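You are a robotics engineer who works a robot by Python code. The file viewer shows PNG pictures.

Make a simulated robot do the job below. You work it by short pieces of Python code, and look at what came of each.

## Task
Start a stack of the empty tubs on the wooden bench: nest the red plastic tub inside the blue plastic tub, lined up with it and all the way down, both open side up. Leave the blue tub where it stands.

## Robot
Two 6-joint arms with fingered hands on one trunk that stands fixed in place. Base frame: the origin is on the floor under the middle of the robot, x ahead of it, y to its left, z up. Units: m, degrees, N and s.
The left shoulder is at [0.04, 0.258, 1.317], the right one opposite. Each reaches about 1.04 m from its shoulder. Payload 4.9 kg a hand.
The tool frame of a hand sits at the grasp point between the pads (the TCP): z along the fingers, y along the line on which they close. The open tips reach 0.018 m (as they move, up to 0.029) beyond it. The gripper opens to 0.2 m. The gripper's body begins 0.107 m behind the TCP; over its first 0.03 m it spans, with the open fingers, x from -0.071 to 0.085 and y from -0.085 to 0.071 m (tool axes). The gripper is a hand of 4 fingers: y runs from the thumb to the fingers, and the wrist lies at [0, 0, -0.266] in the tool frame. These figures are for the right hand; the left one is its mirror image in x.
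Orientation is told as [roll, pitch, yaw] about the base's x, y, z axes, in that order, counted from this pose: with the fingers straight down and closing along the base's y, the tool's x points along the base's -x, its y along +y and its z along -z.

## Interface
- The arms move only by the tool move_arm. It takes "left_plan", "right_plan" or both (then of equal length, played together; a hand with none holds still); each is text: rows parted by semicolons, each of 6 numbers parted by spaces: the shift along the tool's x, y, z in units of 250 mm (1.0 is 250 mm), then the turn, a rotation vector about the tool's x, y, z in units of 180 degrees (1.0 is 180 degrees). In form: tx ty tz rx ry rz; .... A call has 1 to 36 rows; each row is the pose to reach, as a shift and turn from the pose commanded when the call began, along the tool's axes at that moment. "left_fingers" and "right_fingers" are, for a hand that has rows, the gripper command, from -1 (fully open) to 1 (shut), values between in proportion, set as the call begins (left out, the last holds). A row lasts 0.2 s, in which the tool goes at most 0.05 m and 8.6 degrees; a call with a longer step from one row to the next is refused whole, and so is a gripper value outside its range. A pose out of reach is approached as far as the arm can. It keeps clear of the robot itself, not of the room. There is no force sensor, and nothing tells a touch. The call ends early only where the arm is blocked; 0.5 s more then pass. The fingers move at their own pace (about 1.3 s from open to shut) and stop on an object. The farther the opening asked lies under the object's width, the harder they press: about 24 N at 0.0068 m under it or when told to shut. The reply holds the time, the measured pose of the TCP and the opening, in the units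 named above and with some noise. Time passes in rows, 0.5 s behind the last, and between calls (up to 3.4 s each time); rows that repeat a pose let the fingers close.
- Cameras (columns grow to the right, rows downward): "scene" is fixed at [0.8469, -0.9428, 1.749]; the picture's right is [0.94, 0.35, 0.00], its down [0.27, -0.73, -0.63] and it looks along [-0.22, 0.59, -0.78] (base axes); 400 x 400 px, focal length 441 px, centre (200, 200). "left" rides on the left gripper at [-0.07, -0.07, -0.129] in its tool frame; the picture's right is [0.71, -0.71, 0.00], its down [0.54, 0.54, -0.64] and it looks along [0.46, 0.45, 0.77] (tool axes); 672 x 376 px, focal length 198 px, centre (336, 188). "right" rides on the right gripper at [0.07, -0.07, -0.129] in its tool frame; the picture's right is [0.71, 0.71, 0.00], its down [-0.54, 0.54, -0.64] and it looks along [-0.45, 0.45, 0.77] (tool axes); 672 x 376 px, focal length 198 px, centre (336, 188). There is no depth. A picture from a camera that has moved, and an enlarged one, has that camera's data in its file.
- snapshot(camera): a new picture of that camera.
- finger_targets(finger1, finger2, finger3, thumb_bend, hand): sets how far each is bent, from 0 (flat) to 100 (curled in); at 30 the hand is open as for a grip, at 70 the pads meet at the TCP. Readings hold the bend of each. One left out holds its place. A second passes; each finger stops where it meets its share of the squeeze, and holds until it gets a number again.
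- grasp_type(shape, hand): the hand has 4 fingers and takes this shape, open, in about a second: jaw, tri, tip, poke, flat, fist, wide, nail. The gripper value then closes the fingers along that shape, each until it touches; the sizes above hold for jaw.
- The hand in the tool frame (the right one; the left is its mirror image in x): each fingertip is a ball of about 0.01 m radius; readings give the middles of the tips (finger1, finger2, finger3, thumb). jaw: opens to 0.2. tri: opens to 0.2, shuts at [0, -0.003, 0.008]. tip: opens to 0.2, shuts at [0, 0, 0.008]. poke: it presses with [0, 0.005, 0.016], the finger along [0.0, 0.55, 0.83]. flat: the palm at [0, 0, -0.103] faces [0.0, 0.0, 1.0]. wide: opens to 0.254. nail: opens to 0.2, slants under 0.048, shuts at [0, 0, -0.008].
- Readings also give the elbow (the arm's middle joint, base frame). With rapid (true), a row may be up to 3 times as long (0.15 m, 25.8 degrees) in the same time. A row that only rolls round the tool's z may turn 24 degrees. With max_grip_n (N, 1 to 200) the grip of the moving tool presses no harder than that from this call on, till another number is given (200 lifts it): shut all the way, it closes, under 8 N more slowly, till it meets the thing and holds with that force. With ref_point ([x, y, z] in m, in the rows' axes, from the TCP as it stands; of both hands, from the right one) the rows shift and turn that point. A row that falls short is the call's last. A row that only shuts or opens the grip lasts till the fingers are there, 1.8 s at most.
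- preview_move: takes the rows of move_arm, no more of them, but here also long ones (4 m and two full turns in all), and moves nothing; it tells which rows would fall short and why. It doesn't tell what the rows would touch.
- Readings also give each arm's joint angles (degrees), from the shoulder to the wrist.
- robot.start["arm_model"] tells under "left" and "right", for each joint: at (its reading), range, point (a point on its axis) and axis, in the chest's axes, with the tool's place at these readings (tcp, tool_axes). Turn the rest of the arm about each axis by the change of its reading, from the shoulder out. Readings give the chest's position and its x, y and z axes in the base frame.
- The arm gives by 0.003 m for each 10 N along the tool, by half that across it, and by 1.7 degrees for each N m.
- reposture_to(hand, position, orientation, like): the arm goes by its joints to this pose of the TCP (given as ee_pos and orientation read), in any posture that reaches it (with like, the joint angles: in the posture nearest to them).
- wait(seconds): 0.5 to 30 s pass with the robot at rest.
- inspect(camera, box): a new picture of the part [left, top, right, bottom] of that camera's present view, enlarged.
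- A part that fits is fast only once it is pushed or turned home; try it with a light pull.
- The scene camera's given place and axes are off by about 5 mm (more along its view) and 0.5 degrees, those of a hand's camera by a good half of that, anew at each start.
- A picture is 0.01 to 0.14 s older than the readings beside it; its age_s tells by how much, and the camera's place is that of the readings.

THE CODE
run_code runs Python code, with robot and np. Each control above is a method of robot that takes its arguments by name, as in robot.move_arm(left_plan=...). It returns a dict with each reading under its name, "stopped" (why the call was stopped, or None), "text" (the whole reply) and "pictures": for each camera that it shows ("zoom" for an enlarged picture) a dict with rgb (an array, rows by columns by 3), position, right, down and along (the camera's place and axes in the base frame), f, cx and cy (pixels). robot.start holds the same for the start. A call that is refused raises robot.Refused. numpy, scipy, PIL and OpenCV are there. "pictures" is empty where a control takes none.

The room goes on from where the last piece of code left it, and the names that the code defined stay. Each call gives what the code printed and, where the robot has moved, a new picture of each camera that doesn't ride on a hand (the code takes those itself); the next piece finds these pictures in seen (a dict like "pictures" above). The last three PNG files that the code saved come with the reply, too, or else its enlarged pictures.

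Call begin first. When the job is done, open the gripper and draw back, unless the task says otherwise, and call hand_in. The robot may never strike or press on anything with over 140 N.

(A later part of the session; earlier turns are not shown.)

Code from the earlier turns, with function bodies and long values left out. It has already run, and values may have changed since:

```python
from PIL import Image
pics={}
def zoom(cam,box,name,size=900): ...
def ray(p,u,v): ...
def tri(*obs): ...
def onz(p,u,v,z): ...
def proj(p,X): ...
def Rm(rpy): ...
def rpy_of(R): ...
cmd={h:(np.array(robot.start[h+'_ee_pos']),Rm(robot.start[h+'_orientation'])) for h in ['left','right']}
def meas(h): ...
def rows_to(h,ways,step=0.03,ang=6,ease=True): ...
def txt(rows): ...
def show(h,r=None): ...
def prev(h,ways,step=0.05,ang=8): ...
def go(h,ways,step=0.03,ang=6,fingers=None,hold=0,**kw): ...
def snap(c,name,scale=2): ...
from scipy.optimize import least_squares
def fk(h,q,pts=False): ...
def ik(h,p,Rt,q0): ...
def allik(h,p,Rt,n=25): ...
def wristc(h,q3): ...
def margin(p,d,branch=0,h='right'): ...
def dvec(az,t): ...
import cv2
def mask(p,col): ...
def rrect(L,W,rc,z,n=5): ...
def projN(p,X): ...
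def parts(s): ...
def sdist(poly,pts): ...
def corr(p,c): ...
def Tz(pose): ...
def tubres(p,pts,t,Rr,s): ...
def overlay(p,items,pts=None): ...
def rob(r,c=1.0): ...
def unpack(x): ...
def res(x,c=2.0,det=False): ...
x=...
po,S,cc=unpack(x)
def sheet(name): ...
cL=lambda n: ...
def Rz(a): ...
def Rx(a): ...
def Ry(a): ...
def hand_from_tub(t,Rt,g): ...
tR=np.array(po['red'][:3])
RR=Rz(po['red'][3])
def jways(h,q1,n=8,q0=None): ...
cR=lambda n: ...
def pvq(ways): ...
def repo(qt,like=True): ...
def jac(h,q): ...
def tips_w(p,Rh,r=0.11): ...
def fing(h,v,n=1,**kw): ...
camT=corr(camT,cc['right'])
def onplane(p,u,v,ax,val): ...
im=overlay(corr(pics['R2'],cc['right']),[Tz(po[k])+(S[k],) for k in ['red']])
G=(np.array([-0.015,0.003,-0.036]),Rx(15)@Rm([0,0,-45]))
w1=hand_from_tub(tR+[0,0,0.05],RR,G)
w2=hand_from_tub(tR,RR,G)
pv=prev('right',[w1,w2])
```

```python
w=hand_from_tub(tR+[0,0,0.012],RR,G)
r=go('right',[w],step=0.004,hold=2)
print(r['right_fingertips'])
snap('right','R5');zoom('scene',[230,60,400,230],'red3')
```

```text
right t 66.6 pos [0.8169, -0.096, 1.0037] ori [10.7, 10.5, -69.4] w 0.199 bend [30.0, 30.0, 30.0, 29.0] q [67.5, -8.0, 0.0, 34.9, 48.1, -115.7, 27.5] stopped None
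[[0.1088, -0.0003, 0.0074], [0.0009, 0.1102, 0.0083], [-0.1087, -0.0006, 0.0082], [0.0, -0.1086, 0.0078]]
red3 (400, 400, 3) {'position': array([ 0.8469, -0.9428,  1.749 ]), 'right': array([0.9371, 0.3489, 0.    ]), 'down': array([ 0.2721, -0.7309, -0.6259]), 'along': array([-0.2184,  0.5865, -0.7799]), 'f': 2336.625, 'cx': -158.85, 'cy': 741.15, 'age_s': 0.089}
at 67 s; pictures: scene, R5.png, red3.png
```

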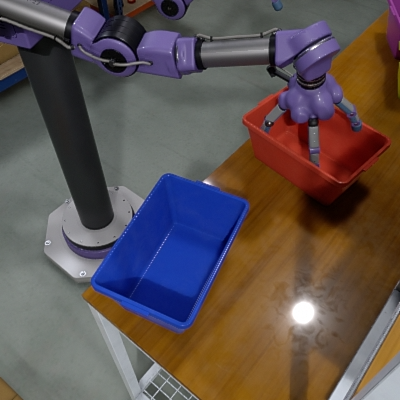

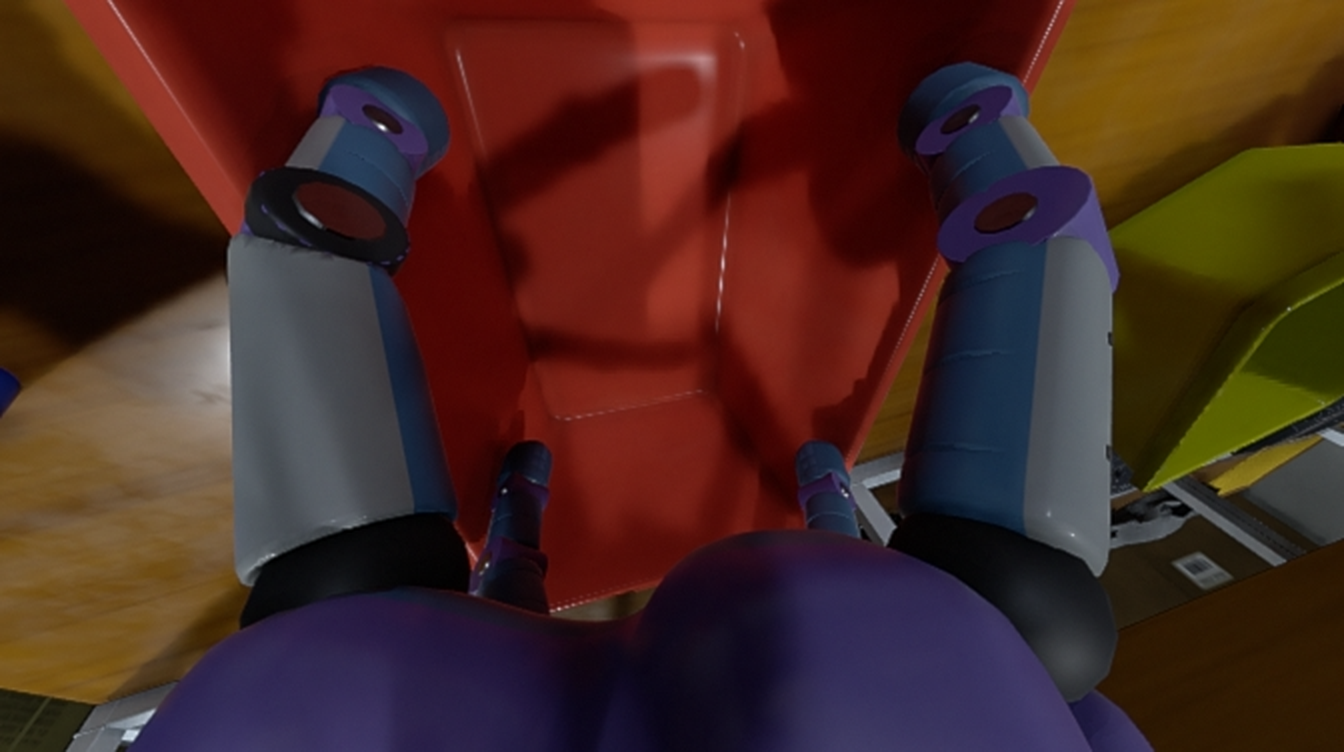

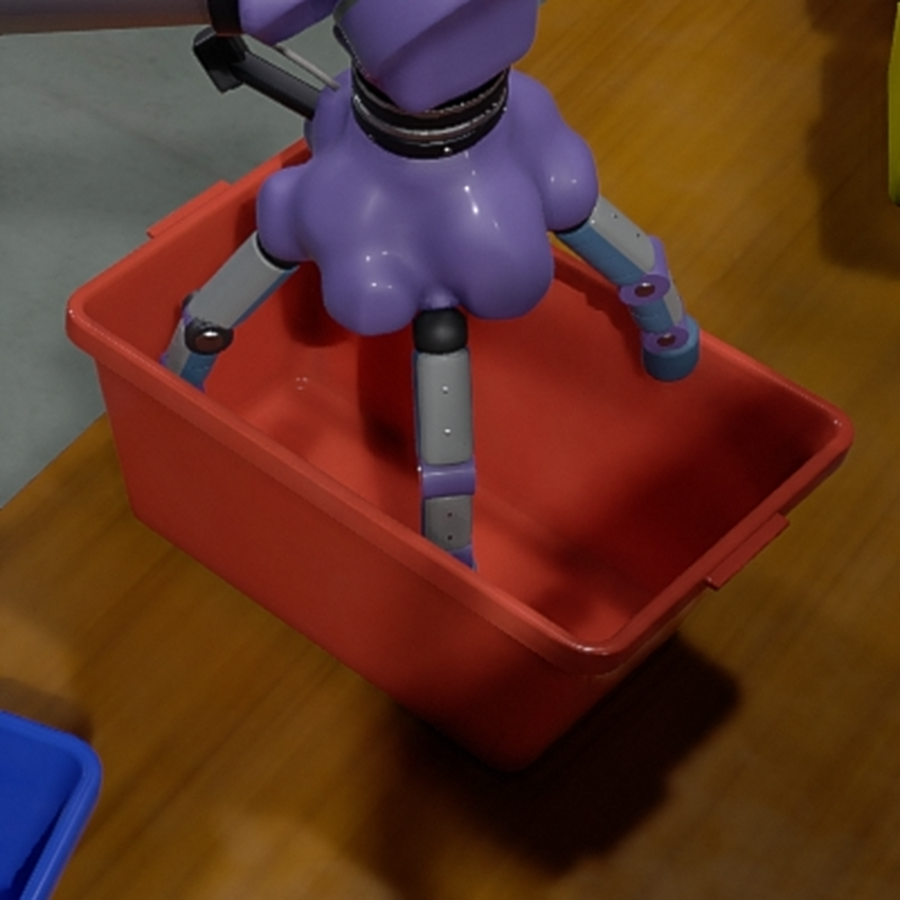

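```python
r=go('right',[hand_from_tub(tR,RR,G)],step=0.004,hold=1)
for v in [-0.60,-0.63,-0.66]:
    r=fing('right',v,2);lag=0.127*(1-v)-r['right_gripper_width'];print('lag',round(lag,4))
    if lag>0.005:break
snap('right','R5');zoom('scene',[230,60,400,230],'red3')
```

```text
right t 67.9 pos [0.8161, -0.0975, 0.9915] ori [10.7, 10.5, -69.4] w 0.1987 bend [30.0, 30.0, 30.0, 29.0] q [67.1, -7.9, 0.0, 33.9, 47.0, -113.7, 26.2] stopped None
v -0.6 w 0.1988 bend [30.0, 30.0, 29.0, 28.0] tips [[0.1096, -0.0005, 0.006], [-0.0005, 0.1096, 0.0081], [-0.1115, 0.0009, 0.0077], [-0.0006, -0.1115, 0.0075]] pos [0.8164, -0.0978, 0.9918] [11.0, 10.7, -69.6] None
lag 0.0044
v -0.63 w 0.2026 bend [28.0, 28.0, 29.0, 28.0] tips [[0.1128, -0.0014, 0.0055], [-0.0013, 0.1132, 0.0051], [-0.1108, 0.0006, 0.0071], [-0.0004, -0.1091, 0.0085]] pos [0.8166, -0.0955, 0.9942] [11.2, 10.9, -69.4] None
lag 0.0044
v -0.66 w 0.2043 bend [25.0, 27.0, 27.0, 31.0] tips [[0.1169, -0.0004, 0.0037], [-0.0025, 0.1139, 0.0052], [-0.1143, 0.0009, 0.0049], [0.0003, -0.1079, 0.007]] pos [0.8183, -0.0965, 0.9969] [11.7, 11.7, -69.1] None
lag 0.0065
red3 (400, 400, 3) {'position': array([ 0.8469, -0.9428,  1.749 ]), 'right': array([0.9371, 0.3489, 0.    ]), 'down': array([ 0.2721, -0.7309, -0.6259]), 'along': array([-0.2184,  0.5865, -0.7799]), 'f': 2336.625, 'cx': -158.85, 'cy': 741.15, 'age_s': 0.06}
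at 80 s; pictures: scene, R5.png, red3.png
```

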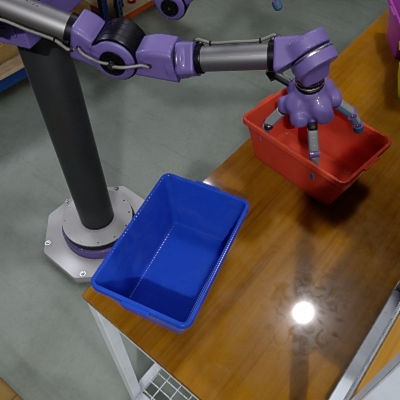

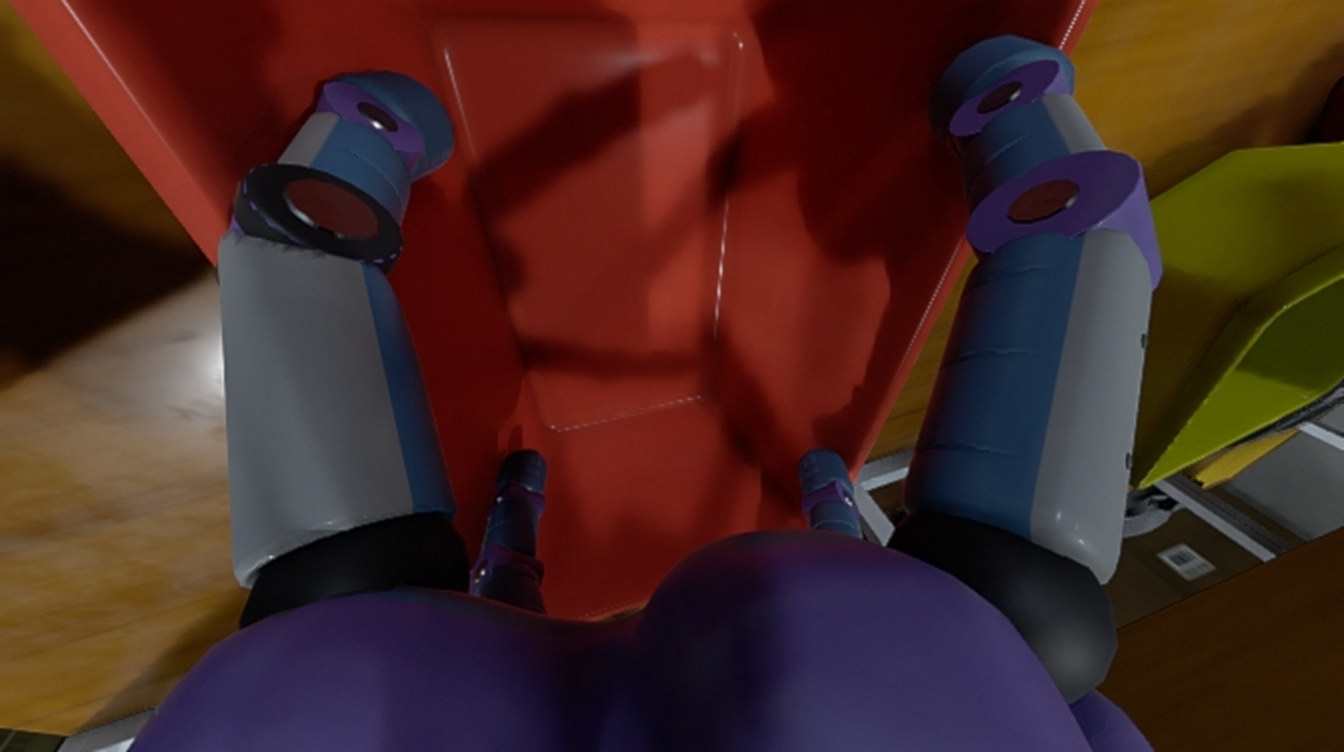

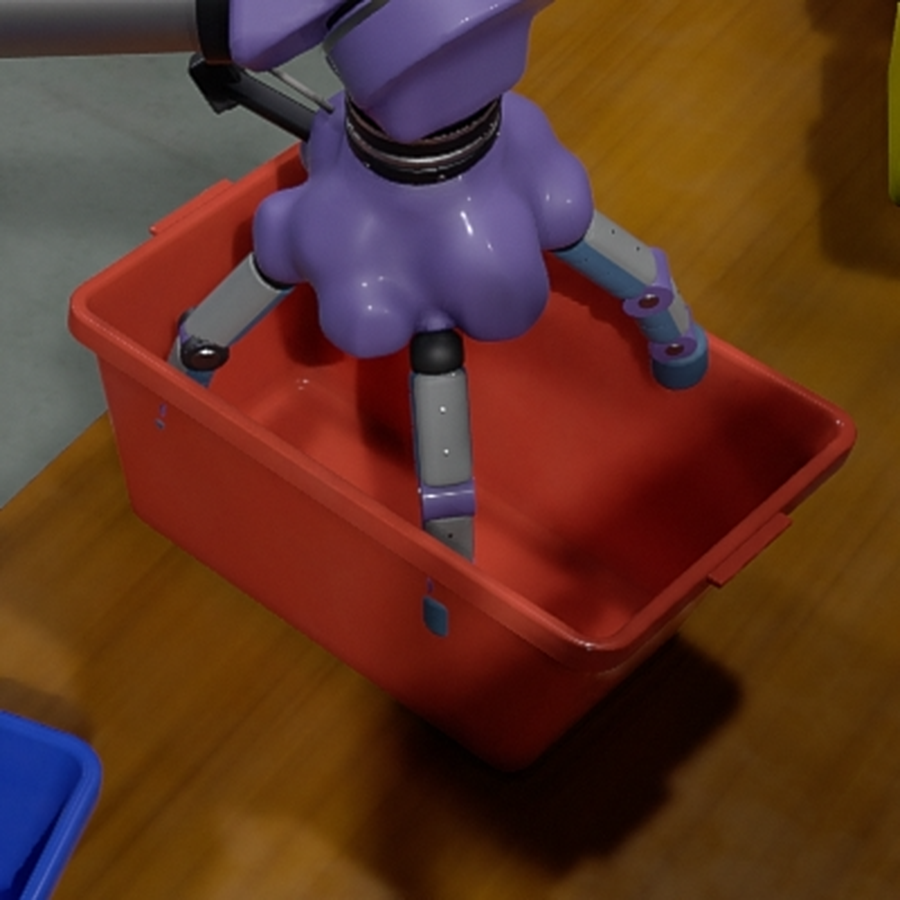

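```python
w=hand_from_tub(tR+[0,0,0.018],RR,G)
r=go('right',[w],step=0.004,hold=2)
print(r['right_fingertips'])
snap('right','R6');zoom('scene',[230,60,400,230],'red4')
```

```text
right t 84.4 pos [0.8161, -0.0966, 1.0099] ori [10.6, 10.7, -69.4] w 0.2119 bend [26.0, 26.0, 26.0, 27.0] q [68.0, -7.9, 0.0, 34.8, 48.9, -116.6, 28.1] stopped None
[[0.1162, 0.0003, 0.0047], [-0.0005, 0.1152, 0.0048], [-0.1157, -0.0005, 0.0054], [0.0009, -0.1148, 0.0045]]
red4 (400, 400, 3) {'position': array([ 0.8469, -0.9428,  1.749 ]), 'right': array([0.9371, 0.3489, 0.    ]), 'down': array([ 0.2721, -0.7309, -0.6259]), 'along': array([-0.2184,  0.5865, -0.7799]), 'f': 2336.625, 'cx': -158.85, 'cy': 741.15, 'age_s': 0.037}
at 84 s; pictures: scene, R6.png, red4.png
```

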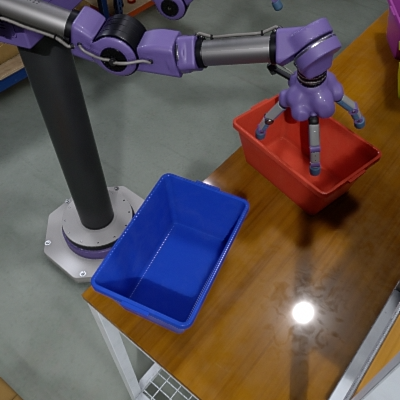

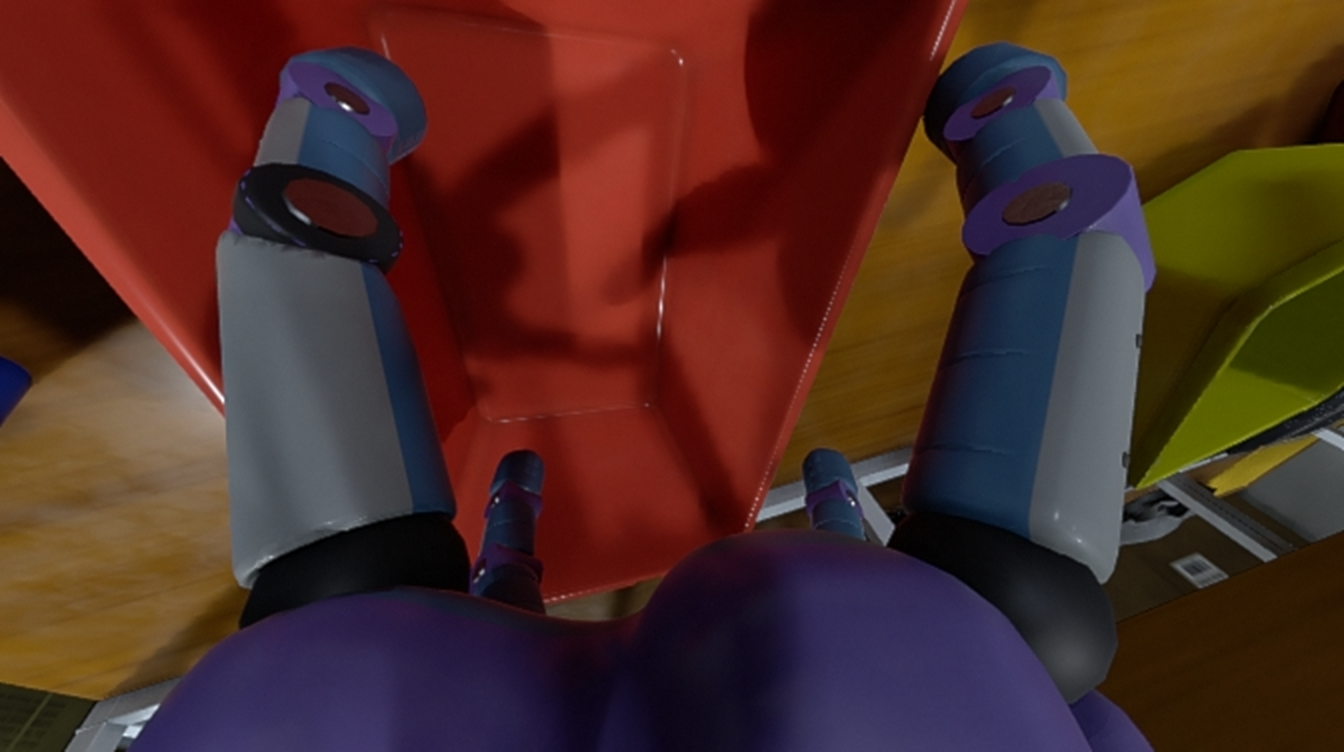

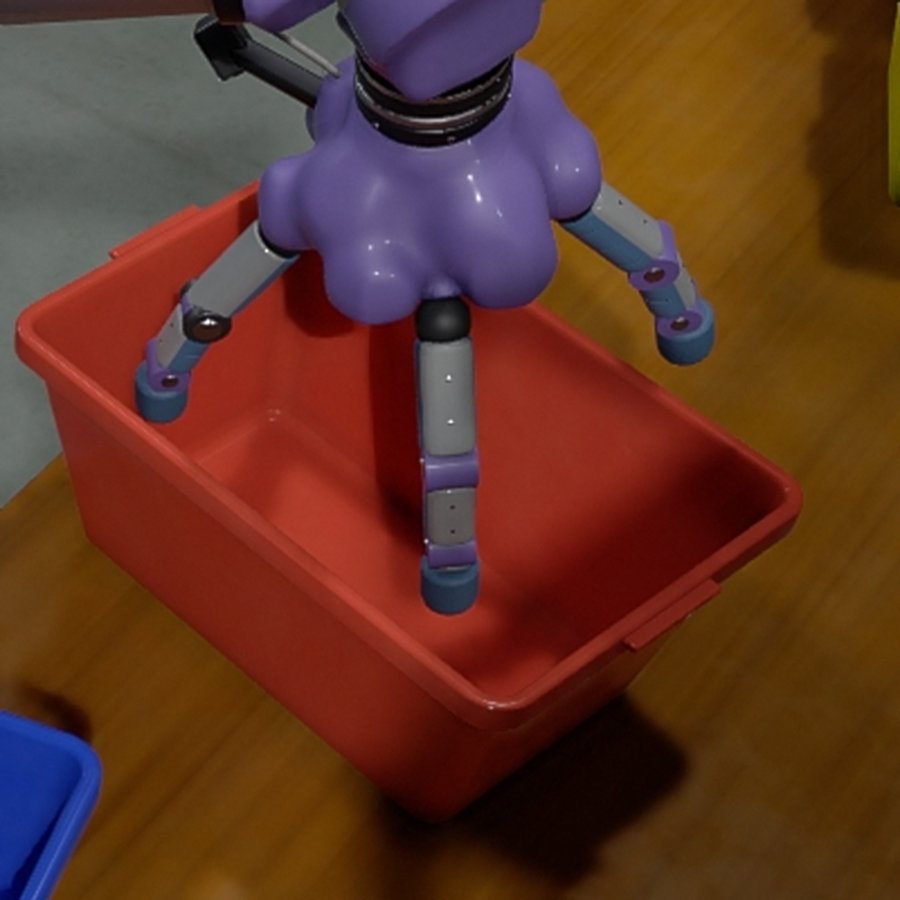

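```python
p,Rh=cmd['right']
r=go('right',[(p+[0,0,0.07],Rh)],step=0.012)
p,Rh=cmd['right']
r=go('right',[(p+[-0.02,-0.02,0.09],Ry(-6)@Rh)],step=0.02,hold=1)
snap('right','R7');zoom('scene',[215,65,395,245],'red5')
```

```text
right t 86.2 pos [0.8171, -0.0969, 1.0812] ori [10.8, 10.6, -69.2] w 0.2096 bend [26.0, 26.0, 26.0, 26.0] q [73.0, -7.9, 0.0, 35.5, 54.4, -125.1, 34.4] stopped None
right t 87.9 pos [0.798, -0.1171, 1.1697] ori [16.2, 8.5, -68.3] w 0.2096 bend [26.0, 26.0, 26.0, 26.0] q [69.9, -7.2, 0.0, 55.1, 67.6, -144.5, 48.2] stopped None
red5 (400, 400, 3) {'position': array([ 0.8469, -0.9428,  1.749 ]), 'right': array([0.9371, 0.3489, 0.    ]), 'down': array([ 0.2721, -0.7309, -0.6259]), 'along': array([-0.2184,  0.5865, -0.7799]), 'f': 2206.7999999999997, 'cx': -74.925, 'cy': 675.0, 'age_s': 0.074}
at 88 s; pictures: scene, R7.png, red5.png
```

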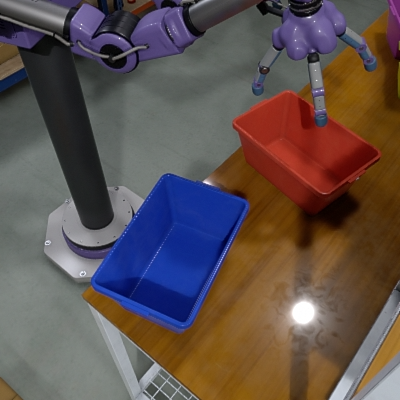

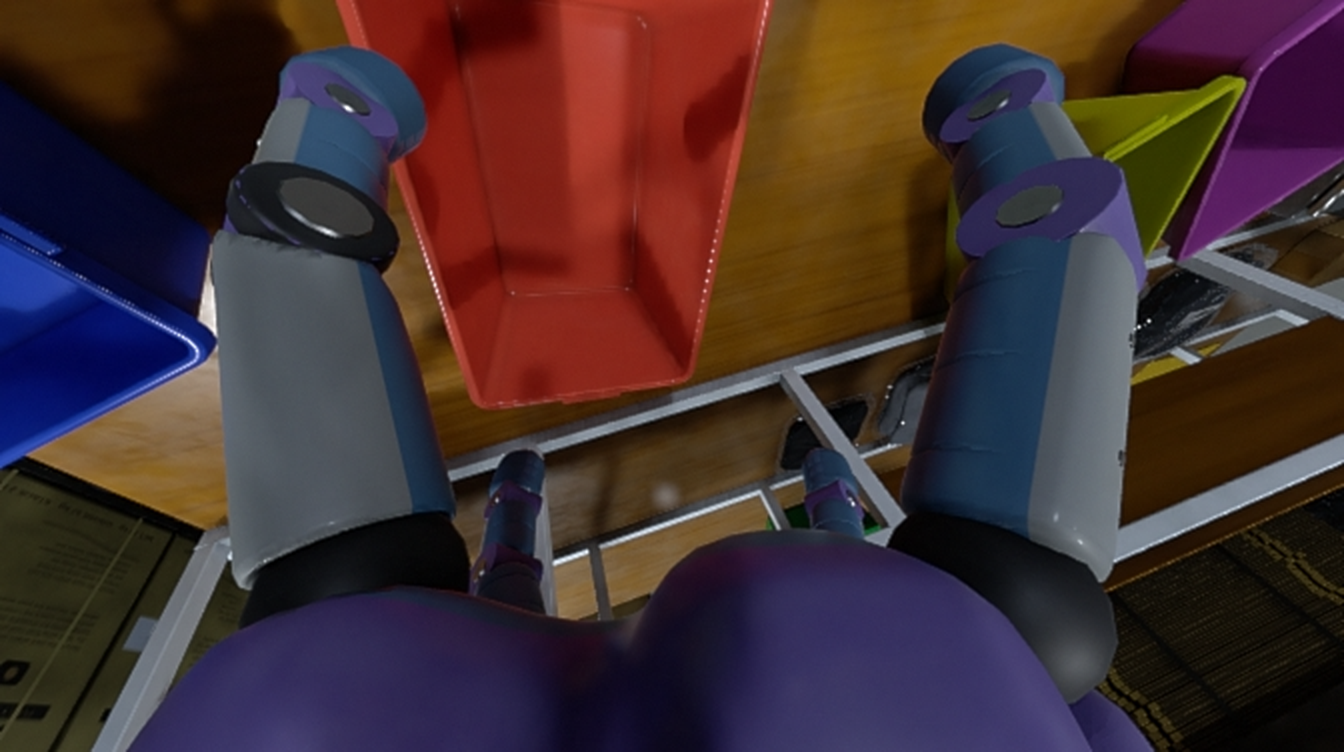

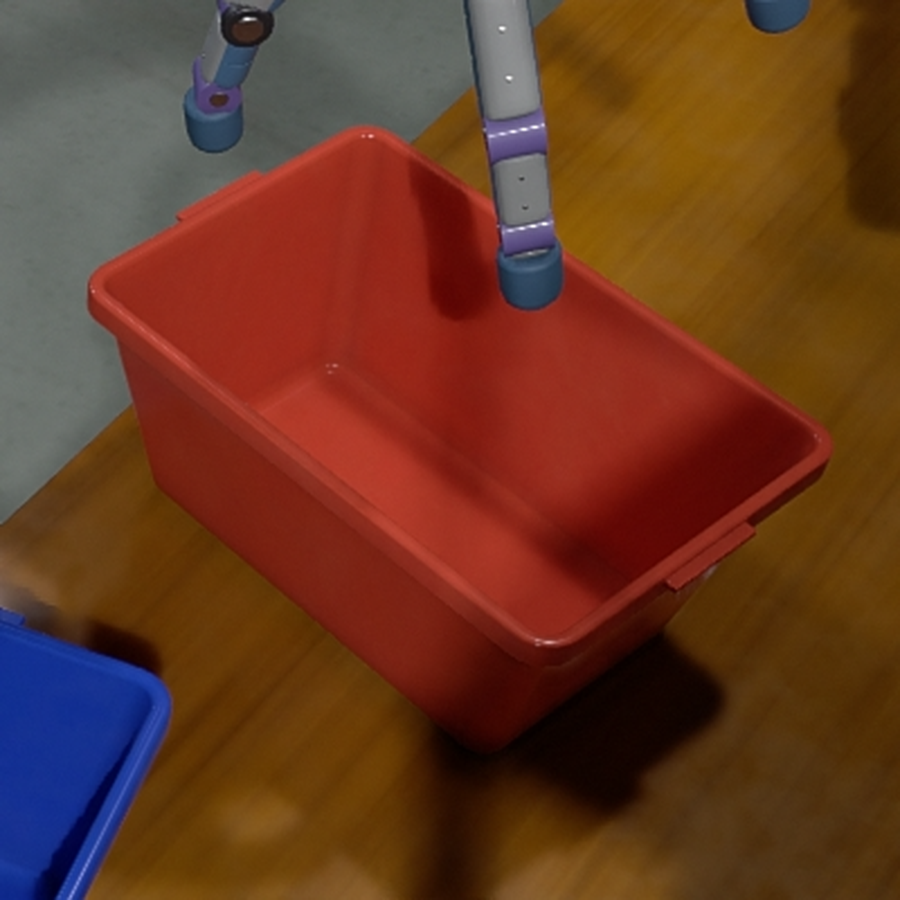

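```python
zoom('right',[160,0,400,215],'Rz7',900)
def mask2(p,col,n=150):
    im=cv2.GaussianBlur(p['rgb'],(3,3),0).astype(float)+1
    r,g,b=im[...,0],im[...,1],im[...,2]
    if col=='red': m=((r-g)>2.2*(g-b))&(r>1.9*g)&(r>35)&(r>1.7*b)
    else: m=(b>1.9*g)&(b>2.0*r)&(b>35)
    m=cv2.morphologyEx(m.astype(np.uint8),cv2.MORPH_CLOSE,np.ones((7,7),np.uint8))
    m=cv2.morphologyEx(m,cv2.MORPH_OPEN,np.ones((3,3),np.uint8))
    cs,_=cv2.findContours(m,cv2.RETR_EXTERNAL,cv2.CHAIN_APPROX_NONE)
    c=np.concatenate([k[:,0,:] for k in cs if cv2.contourArea(k)>0.1*max(map(cv2.contourArea,cs))]).astype(float)+0.5
    H,W=m.shape
    c=c[(c[:,0]>3)&(c[:,0]<W-3)&(c[:,1]>3)&(c[:,1]<H-3)]
    return c[::max(1,len(c)//n)]
obs2=[('red0','scene','red','red'),('blue0','scene','blue','blue'),('left0','left','red','red'),('L1','left','red','red'),('L2','left','red','red'),('L2','left','blue','blue'),('Lz3','left','red','red'),('L4','left','red','red'),('Rz1','right','blue','blue'),('R2','right','red','red'),('R3','right','red','red'),('Rz7','right','red','red2'),('R7','right','blue','blue'),('red5','scene','red','red2')]
C2={(n,col):mask2(pics[n],col,250 if n in('R3','L4') else 130) for n,_,col,_ in obs2}
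s0=np.array([0.30,0.20,0.016,0.135,0.013,0.235,0.135,0.008,0.007,0.053,0.004])
def unpack2(x):
    return {'red':[x[0],x[1],x[6],x[2]],'blue':[x[3],x[4],x[6],x[5]],'red2':[x[36],x[37],x[6],x[38]]},x[7:18],{'scene':x[18:24],'left':x[24:30],'right':x[30:36]}
def res2(x,c=2.0,det=False):
    po,s,cc=unpack2(x);out=[]
    for n,cam,col,key in obs2:
        p=corr(pics[n],cc[cam]);t,Rr=Tz(po[key])
        r=tubres(p,C2[n,col],t,Rr,s)/p['f']*np.linalg.norm(t-p['position'])/0.001
        if det:print(n,col,np.median(np.abs(r)).round(2),np.median(r).round(2))
        out.append(rob(r,c)*0.3)
    out.append(cc['scene']/np.array([.005,.005,.008,.008,.008,.008]))
    for k in['left','right']:out.append(cc[k]/np.array([.003,.003,.003,.005,.005,.005]))
    out.append((s-s0)/np.array([.05,.05,.005,.05,.002,.05,.05,.002,.005,.02,.003]))
    return np.concatenate(out)
y=np.r_[x[:36],0.813,-0.14,-32];y[7:18]=s0
sc=np.ones(39)*0.001;sc[[2,5,38]]=0.3
for c in [4,1.2]:
    y=least_squares(res2,y,x_scale=sc,max_nfev=20,kwargs={'c':c}).x
po2,S2,cc2=unpack2(y);print({k:np.round(v,4) for k,v in po2.items()},S2.round(4),{k:v.round(4) for k,v in cc2.items()});_=res2(y,det=True)
ims=[]
for n,cam,col,key in [obs2[13],obs2[1],obs2[10],obs2[7]]:
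    im=overlay(corr(pics[n],cc2[cam]),[Tz(po2[key])+(S2,)],C2[n,col]);im=Image.fromarray(im);im=im.resize((800,int(800*im.size[1]/im.size[0])));ims.append(np.array(im))
Image.fromarray(np.vstack([np.hstack(ims[:2]),np.hstack(ims[2:])])).save('fit.png')
```

```text
Rz7 (376, 672, 3) {'position': array([ 0.6817, -0.107 ,  1.2824]), 'right': array([0.3844, 0.8734, 0.2992]), 'down': array([ 0.5547, -0.4775,  0.6815]), 'along': array([ 0.738, -0.096, -0.668]), 'f': 462.4553571428571, 'cx': 581.1160714285713, 'cy': 440.35714285714283, 'age_s': 0.055}
{'red': array([  0.8295,  -0.1079,   1.0196, -25.2767]), 'blue': array([  0.6355,  -0.5155,   1.0196, -94.1538]), 'red2': array([  0.8123,  -0.1415,   1.0196, -30.9226])} [0.3041 0.2042 0.018  0.136  0.0127 0.2331 0.1392 0.0095 0.007  0.0552
 0.0033] {'scene': array([ 0.0016,  0.0038,  0.0052, -0.0064, -0.0015,  0.0009]), 'left': array([ 0.0017, -0.0052,  0.0013,  0.0005, -0.0003, -0.0012]), 'right': array([-0.0007, -0.0006,  0.0023,  0.002 , -0.0007,  0.002 ])}
red0 red 0.59 0.37
blue0 blue 0.38 -0.1
left0 red 0.48 -0.03
L1 red 0.67 -0.41
L2 red 1.09 0.13
L2 blue 0.91 -0.66
Lz3 red 0.77 0.2
L4 red 6.46 0.28
Rz1 blue 0.54 -0.19
R2 red 1.17 -0.16
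R3 red 25.32 -25.32
Rz7 red 0.37 0.08
R7 blue 0.89 -0.29
red5 red 0.48 0.27
at 88 s; pictures: Rz7.png, fit.png
```

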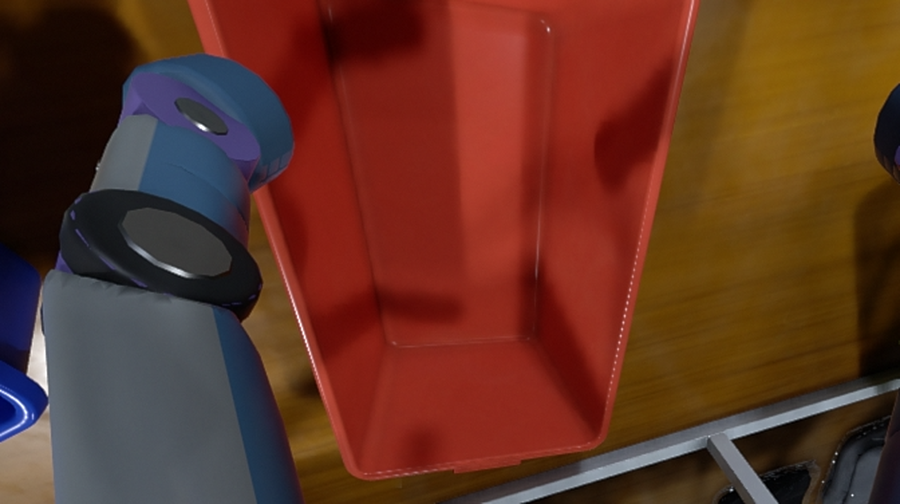

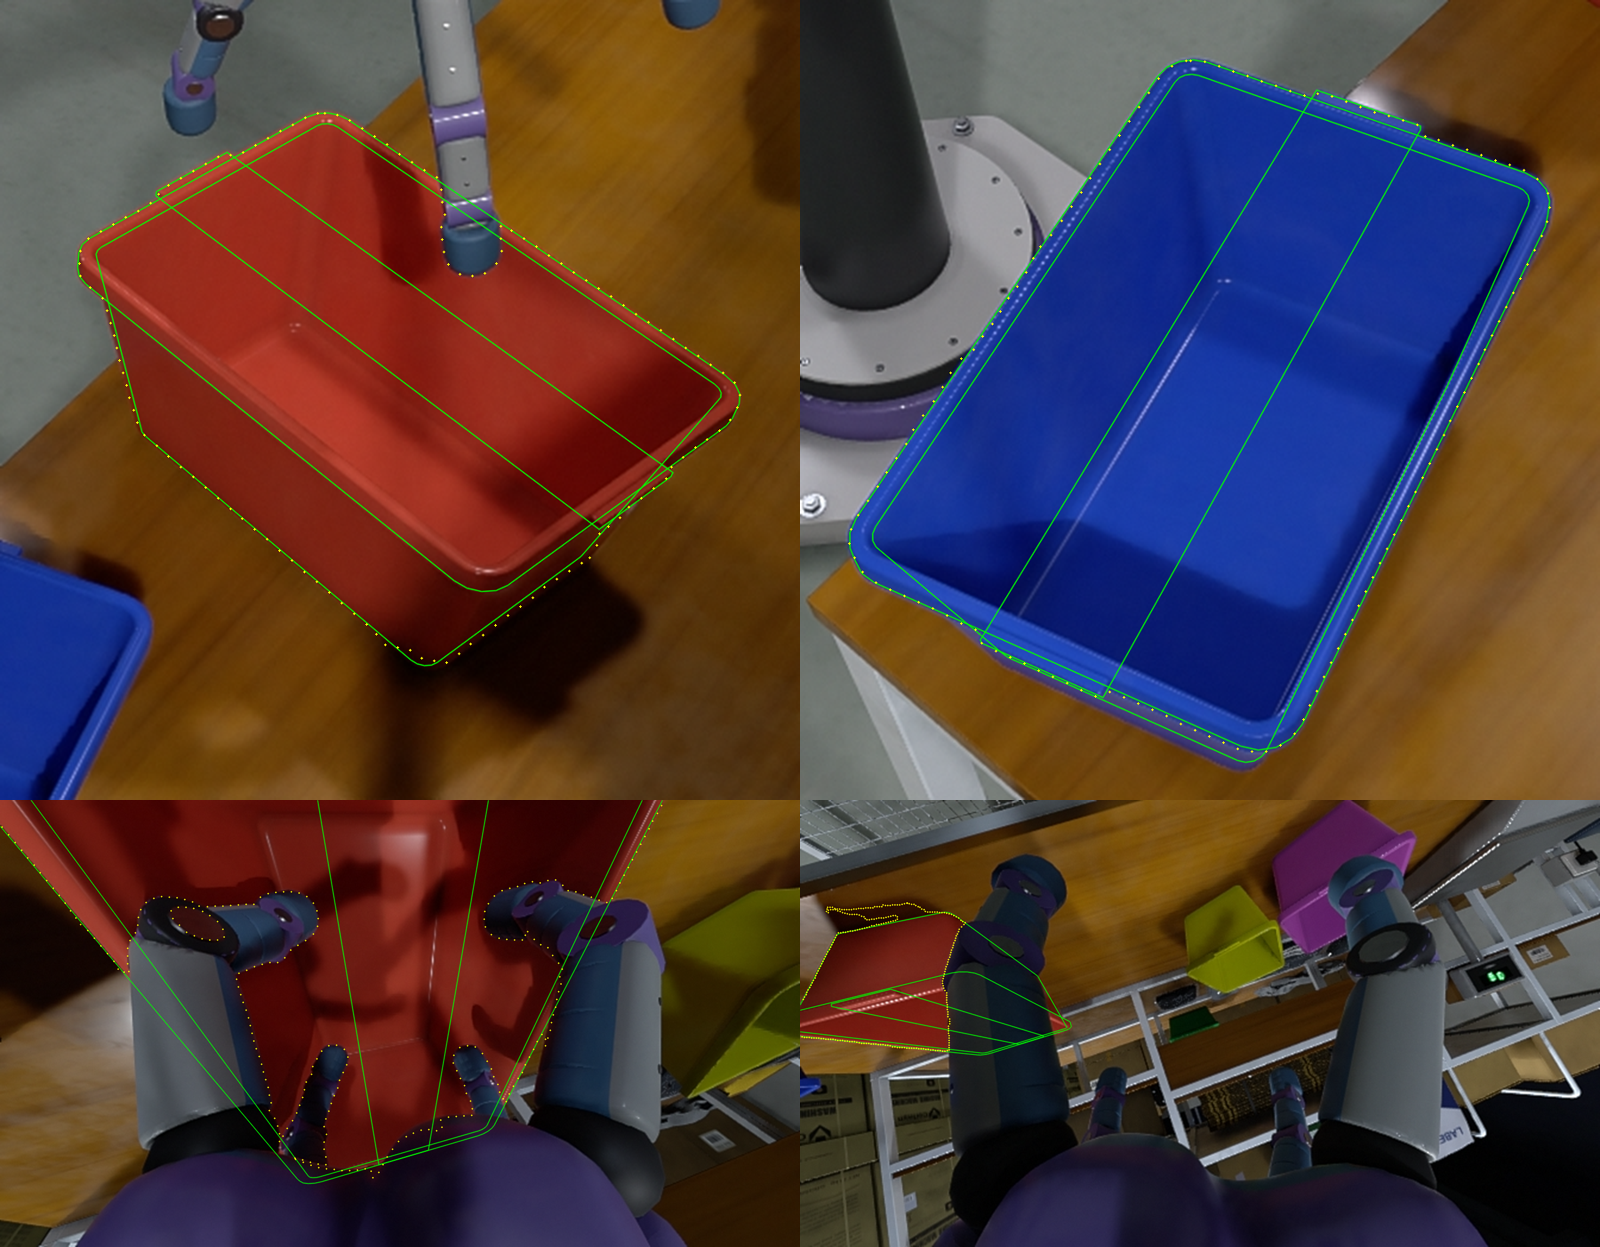

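```python
cc=cc2
tR=np.array(po2['red2'][:3]);RR=Rz(po2['red2'][3]);tB=np.array(po2['blue'][:3]);RB=Rz(po2['blue'][3]);RB2=RB@Rz(180)
def Gout(al,be,yaw=0,zc=-0.008):
    Rh=Rx(be)@Ry(-al)@Rm([0,0,yaw])
    return (np.array([0,0,zc])-Rh@np.array([0,0,0.008]),Rh)
for al in [20,30,40]:
  for be in [0,-3,-6]:
    g=Gout(al,be);out=[]
    p,Rh=hand_from_tub(tR,RR,g);m,q=margin(p,Rh[:,2]);out.append('red %.0f q2 %.0f q4 %.0f |'%(m,q[1],q[2]))
    for s,tl in [(0.013,0),(0.04,0),(0.04,4),(0.08,8),(0.16,10),(0.16,15)]:
        p,Rh=hand_from_tub(tB+[0,0,s],Ry(-tl)@RB2,g);out.append('s%.3f t%d: %.1f'%(s,tl,margin(p,Rh[:,2])[0]))
    print(al,be,' '.join(out))
for yaw in [0,180]:
    g=Gout(30,-3,yaw)
    print('yaw',yaw,'cam',(g[0]+g[1]@np.array([.07,-.07,-.129])).round(3))
    for nm,t,Rt in [('red',tR,RR),('blue',tB+[0,0,.013],RB2),('bluehi',tB+[0,0,.16],Ry(-15)@RB2)]:
        print(nm,[s.round(0) for s in allik('right',*hand_from_tub(t,Rt,g),n=14)[0]])
```

```text
20 0 red 21 q2 -15 q4 55 | s0.013 t0: -0.0 s0.040 t0: -2.5 s0.040 t4: 1.1 s0.080 t8: 1.4 s0.160 t10: -4.4 s0.160 t15: 1.4
20 -3 red 21 q2 -16 q4 52 | s0.013 t0: 2.6 s0.040 t0: 0.1 s0.040 t4: 4.2 s0.080 t8: 4.9 s0.160 t10: -1.1 s0.160 t15: 5.4
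20 -6 red 21 q2 -16 q4 48 | s0.013 t0: 5.6 s0.040 t0: 3.1 s0.040 t4: 7.6 s0.080 t8: 8.8 s0.160 t10: 2.6 s0.160 t15: 9.8
30 0 red 27 q2 -19 q4 65 | s0.013 t0: 1.6 s0.040 t0: -0.7 s0.040 t4: 2.9 s0.080 t8: 3.4 s0.160 t10: -1.9 s0.160 t15: 3.8
30 -3 red 26 q2 -20 q4 62 | s0.013 t0: 4.2 s0.040 t0: 1.9 s0.040 t4: 5.9 s0.080 t8: 6.8 s0.160 t10: 1.4 s0.160 t15: 7.7
30 -6 red 26 q2 -20 q4 59 | s0.013 t0: 7.1 s0.040 t0: 4.8 s0.040 t4: 9.2 s0.080 t8: 10.5 s0.160 t10: 5.1 s0.160 t15: 11.9
40 0 red 36 q2 -23 q4 72 | s0.013 t0: 2.3 s0.040 t0: 0.3 s0.040 t4: 3.5 s0.080 t8: 4.1 s0.160 t10: -0.4 s0.160 t15: 4.7
40 -3 red nan q2 -23 q4 69 | s0.013 t0: 4.6 s0.040 t0: 2.6 s0.040 t4: 6.2 s0.080 t8: 7.1 s0.160 t10: 2.6 s0.160 t15: 8.1
40 -6 red nan q2 -23 q4 66 | s0.013 t0: 7.2 s0.040 t0: 5.3 s0.040 t4: 9.1 s0.080 t8: 10.4 s0.160 t10: 5.9 s0.160 t15: 11.8
yaw 0 cam [-0.129 -0.066  0.079]
red [array([  50.,  -20.,    0.,   62.,    2., -112.,  -18.]), array([ 50., -20.,   0.,  62., 109., 112.,  89.])]
blue [array([-56., 139.,   0.,  61., -17.,  81., -56.]), array([  45.,   41.,    0.,   61.,  125., -151., -122.])]
bluehi [array([  47.,   51.,    0.,   75.,  133., -143., -121.]), array([-30., 129.,   0.,  75., -28.,  74., -49.]), array([  47.,   51.,    0.,   75., -159.,  143.,  -53.])]
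yaw 180 cam [-0.008  0.078  0.142]
red [array([  50.,  -20.,    0.,   62.,    2., -112.,  162.])]
blue [array([ -56.,  139.,    0.,   61., -151.,  -81.,  -10.]), array([  45.,   41.,    0.,   61.,  125., -151.,   58.]), array([-56., 139.,   0.,  61., -17.,  82., 124.])]
bluehi [array([  47.,   51.,    0.,   75., -159.,  143.,  127.]), array([  47.,   51.,    0.,   75.,  133., -143.,   59.])]
at 88 s; pictures: none, as the robot has not moved
```

```python
G=Gout(28,-2.5,0,-0.010);G=(G[0]+[0.003,0,0],G[1])
p,Rh=hand_from_tub(tR+[0,0,0.13],RR,G)
qpre,e=ik('right',p,Rh,[50,-20,0,62,2,-120,-18]);print(qpre.round(1),e)
ways=jways('right',qpre,12)
for w in ways[::2]+ways[-1:]:print(w[0].round(3),w[1][:,2].round(2),tips_w(*w,r=.125)[:,2].min().round(3),tips_w(*w,r=.125)[:,0].max().round(3))
tx=pvq(ways);print(tx)
if 'every row' in tx and min(tips_w(*w,r=.125)[:,2].min() for w in ways)>1.06:
    r=go('right',ways,hold=1,fingers=-0.8);print(r['right_fingertips'])
    snap('right','R8');zoom('scene',[215,35,395,215],'red6')
```

```text
[  63.   -18.5    0.    60.3   16.  -129.4  -10.5] 7.150492774377998e-13
[ 0.799 -0.119  1.164] [ 0.22  0.19 -0.96] 1.121 0.912
[ 0.803 -0.122  1.155] [ 0.25  0.11 -0.96] 1.113 0.909
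[ 0.807 -0.125  1.149] [ 0.29  0.02 -0.96] 1.11 0.905
[ 0.809 -0.129  1.145] [ 0.31 -0.06 -0.95] 1.105 0.9
[ 0.811 -0.134  1.143] [ 0.34 -0.15 -0.93] 1.091 0.901
[ 0.812 -0.138  1.145] [ 0.37 -0.23 -0.9 ] 1.083 0.908
[ 0.812 -0.141  1.147] [ 0.38 -0.27 -0.88] 1.081 0.911
every row is in reach
right t 90.7 pos [0.8127, -0.14, 1.1445] ori [-2.8, -28.1, -29.7] w 0.2273 bend [21.0, 21.0, 21.0, 0.0] q [62.8, -18.7, 0.0, 60.3, 15.7, -129.1, -10.6] stopped None
[[0.124, 0.0, -0.0008], [-0.0005, 0.1238, -0.0007], [-0.1244, -0.0001, -0.0013], [-0.0007, -0.1239, -0.0006]]
red6 (400, 400, 3) {'position': array([ 0.8469, -0.9428,  1.749 ]), 'right': array([0.9371, 0.3489, 0.    ]), 'down': array([ 0.2721, -0.7309, -0.6259]), 'along': array([-0.2184,  0.5865, -0.7799]), 'f': 2206.7999999999997, 'cx': -74.925, 'cy': 825.0749999999999, 'age_s': 0.057}
at 91 s; pictures: scene, R8.png, red6.png
```

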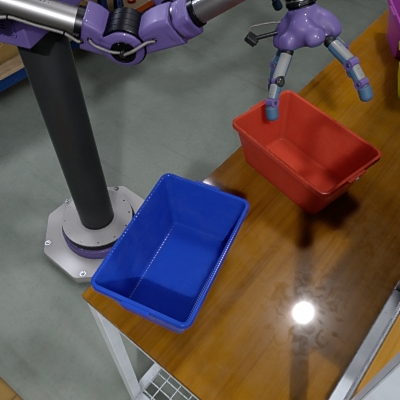

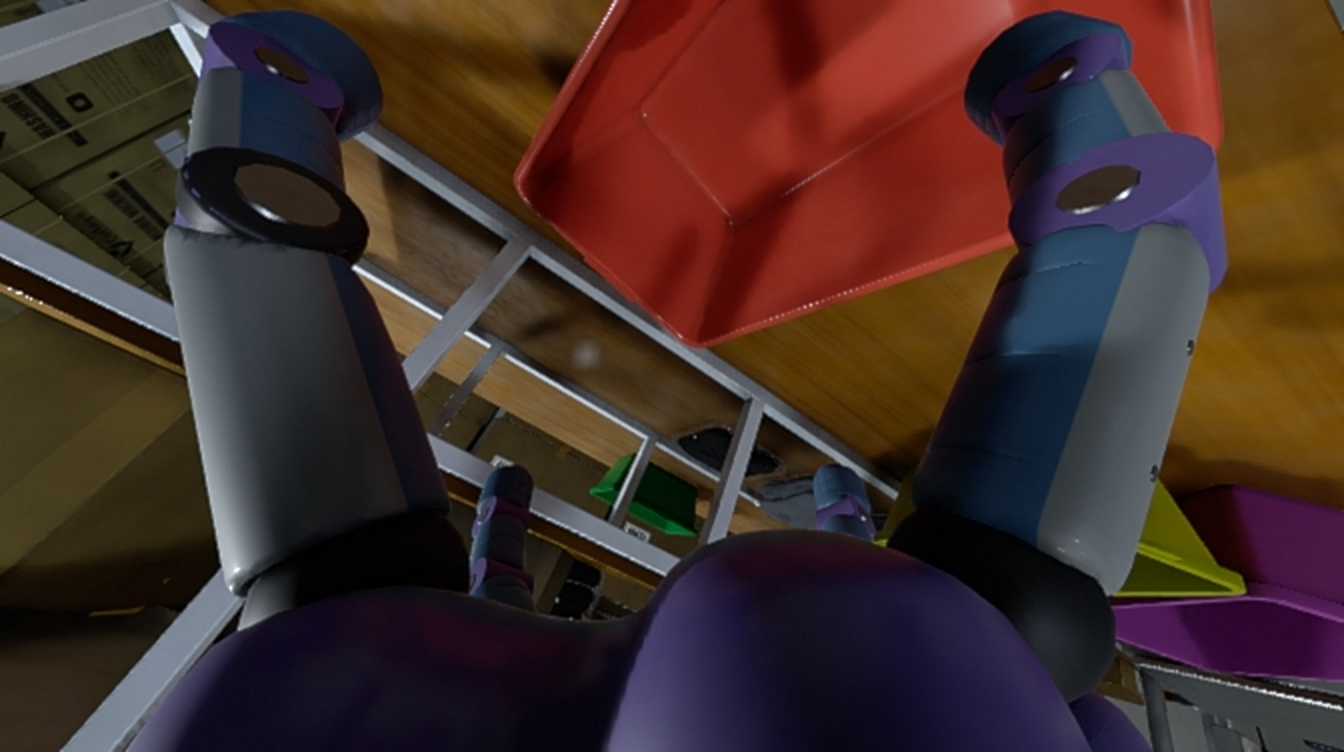

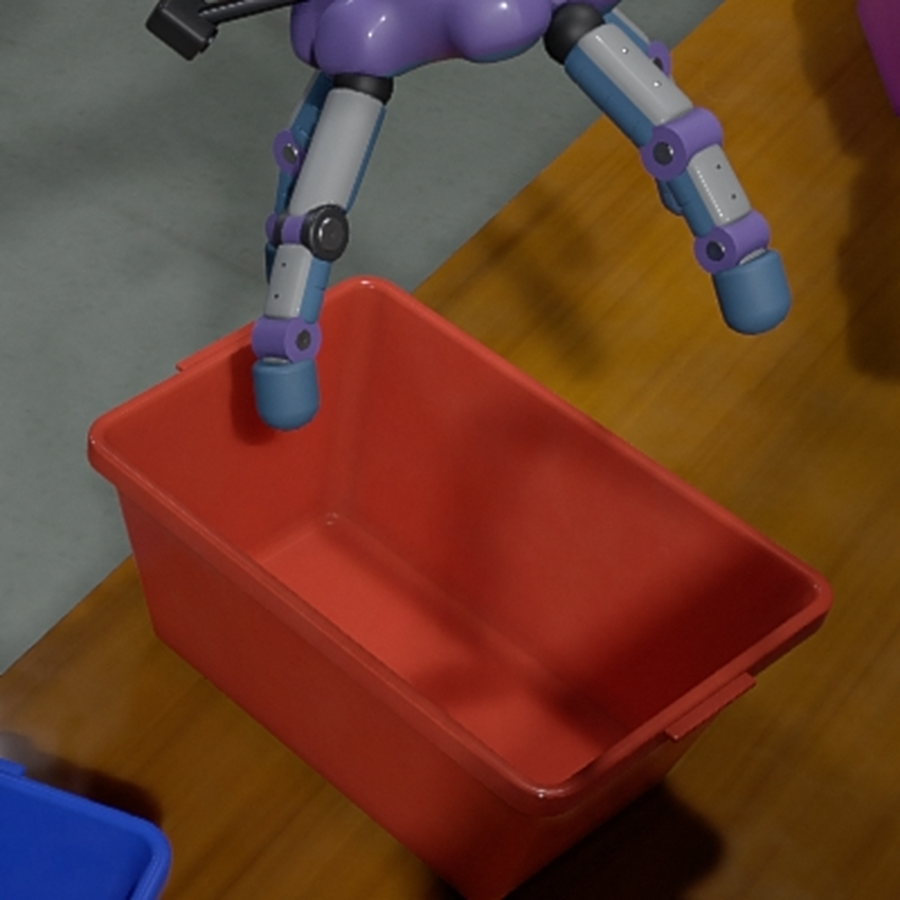

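```python
c=mask2(pics['R8'],'red');p=corr(pics['R8'],cc['right'])
print('R8 resid px',np.percentile(tubres(p,c,tR,RR,S2),[25,50,75,90]))
w1=hand_from_tub(tR+[0,0,0.04],RR,G);w2=hand_from_tub(tR,RR,G)
tx=pvq([w1,w2]);print(tx)
if 'every row' in tx:
    go('right',[w1],step=0.012)
    r=go('right',[w2],step=0.006,hold=1)
    snap('right','R9');zoom('scene',[215,65,395,245],'red7');zoom('scene',[240,110,320,190],'th')
```

```text
R8 resid px [-80.57902949  -0.46578104   2.55932269   3.5313809 ]
every row is in reach
right t 92.7 pos [0.8125, -0.1401, 1.0546] ori [-2.8, -28.1, -29.8] w 0.2273 bend [21.0, 21.0, 21.0, 0.0] q [54.5, -18.7, 0.0, 61.4, 7.9, -118.1, -15.5] stopped None
right t 94.5 pos [0.8126, -0.1399, 1.0155] ori [-2.8, -28.0, -29.7] w 0.2273 bend [21.0, 21.0, 21.0, 0.0] q [51.8, -18.6, 0.0, 60.1, 4.8, -112.7, -17.1] stopped None
red7 (400, 400, 3) {'position': array([ 0.8469, -0.9428,  1.749 ]), 'right': array([0.9371, 0.3489, 0.    ]), 'down': array([ 0.2721, -0.7309, -0.6259]), 'along': array([-0.2184,  0.5865, -0.7799]), 'f': 2206.7999999999997, 'cx': -74.925, 'cy': 675.0, 'age_s': 0.057}
th (400, 400, 3) {'position': array([ 0.8469, -0.9428,  1.749 ]), 'right': array([0.9371, 0.3489, 0.    ]), 'down': array([ 0.2721, -0.7309, -0.6259]), 'along': array([-0.2184,  0.5865, -0.7799]), 'f': 4965.075, 'cx': -450.0, 'cy': 1012.5, 'age_s': 0.057}
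at 95 s; pictures: scene, R9.png, red7.png, th.png
```

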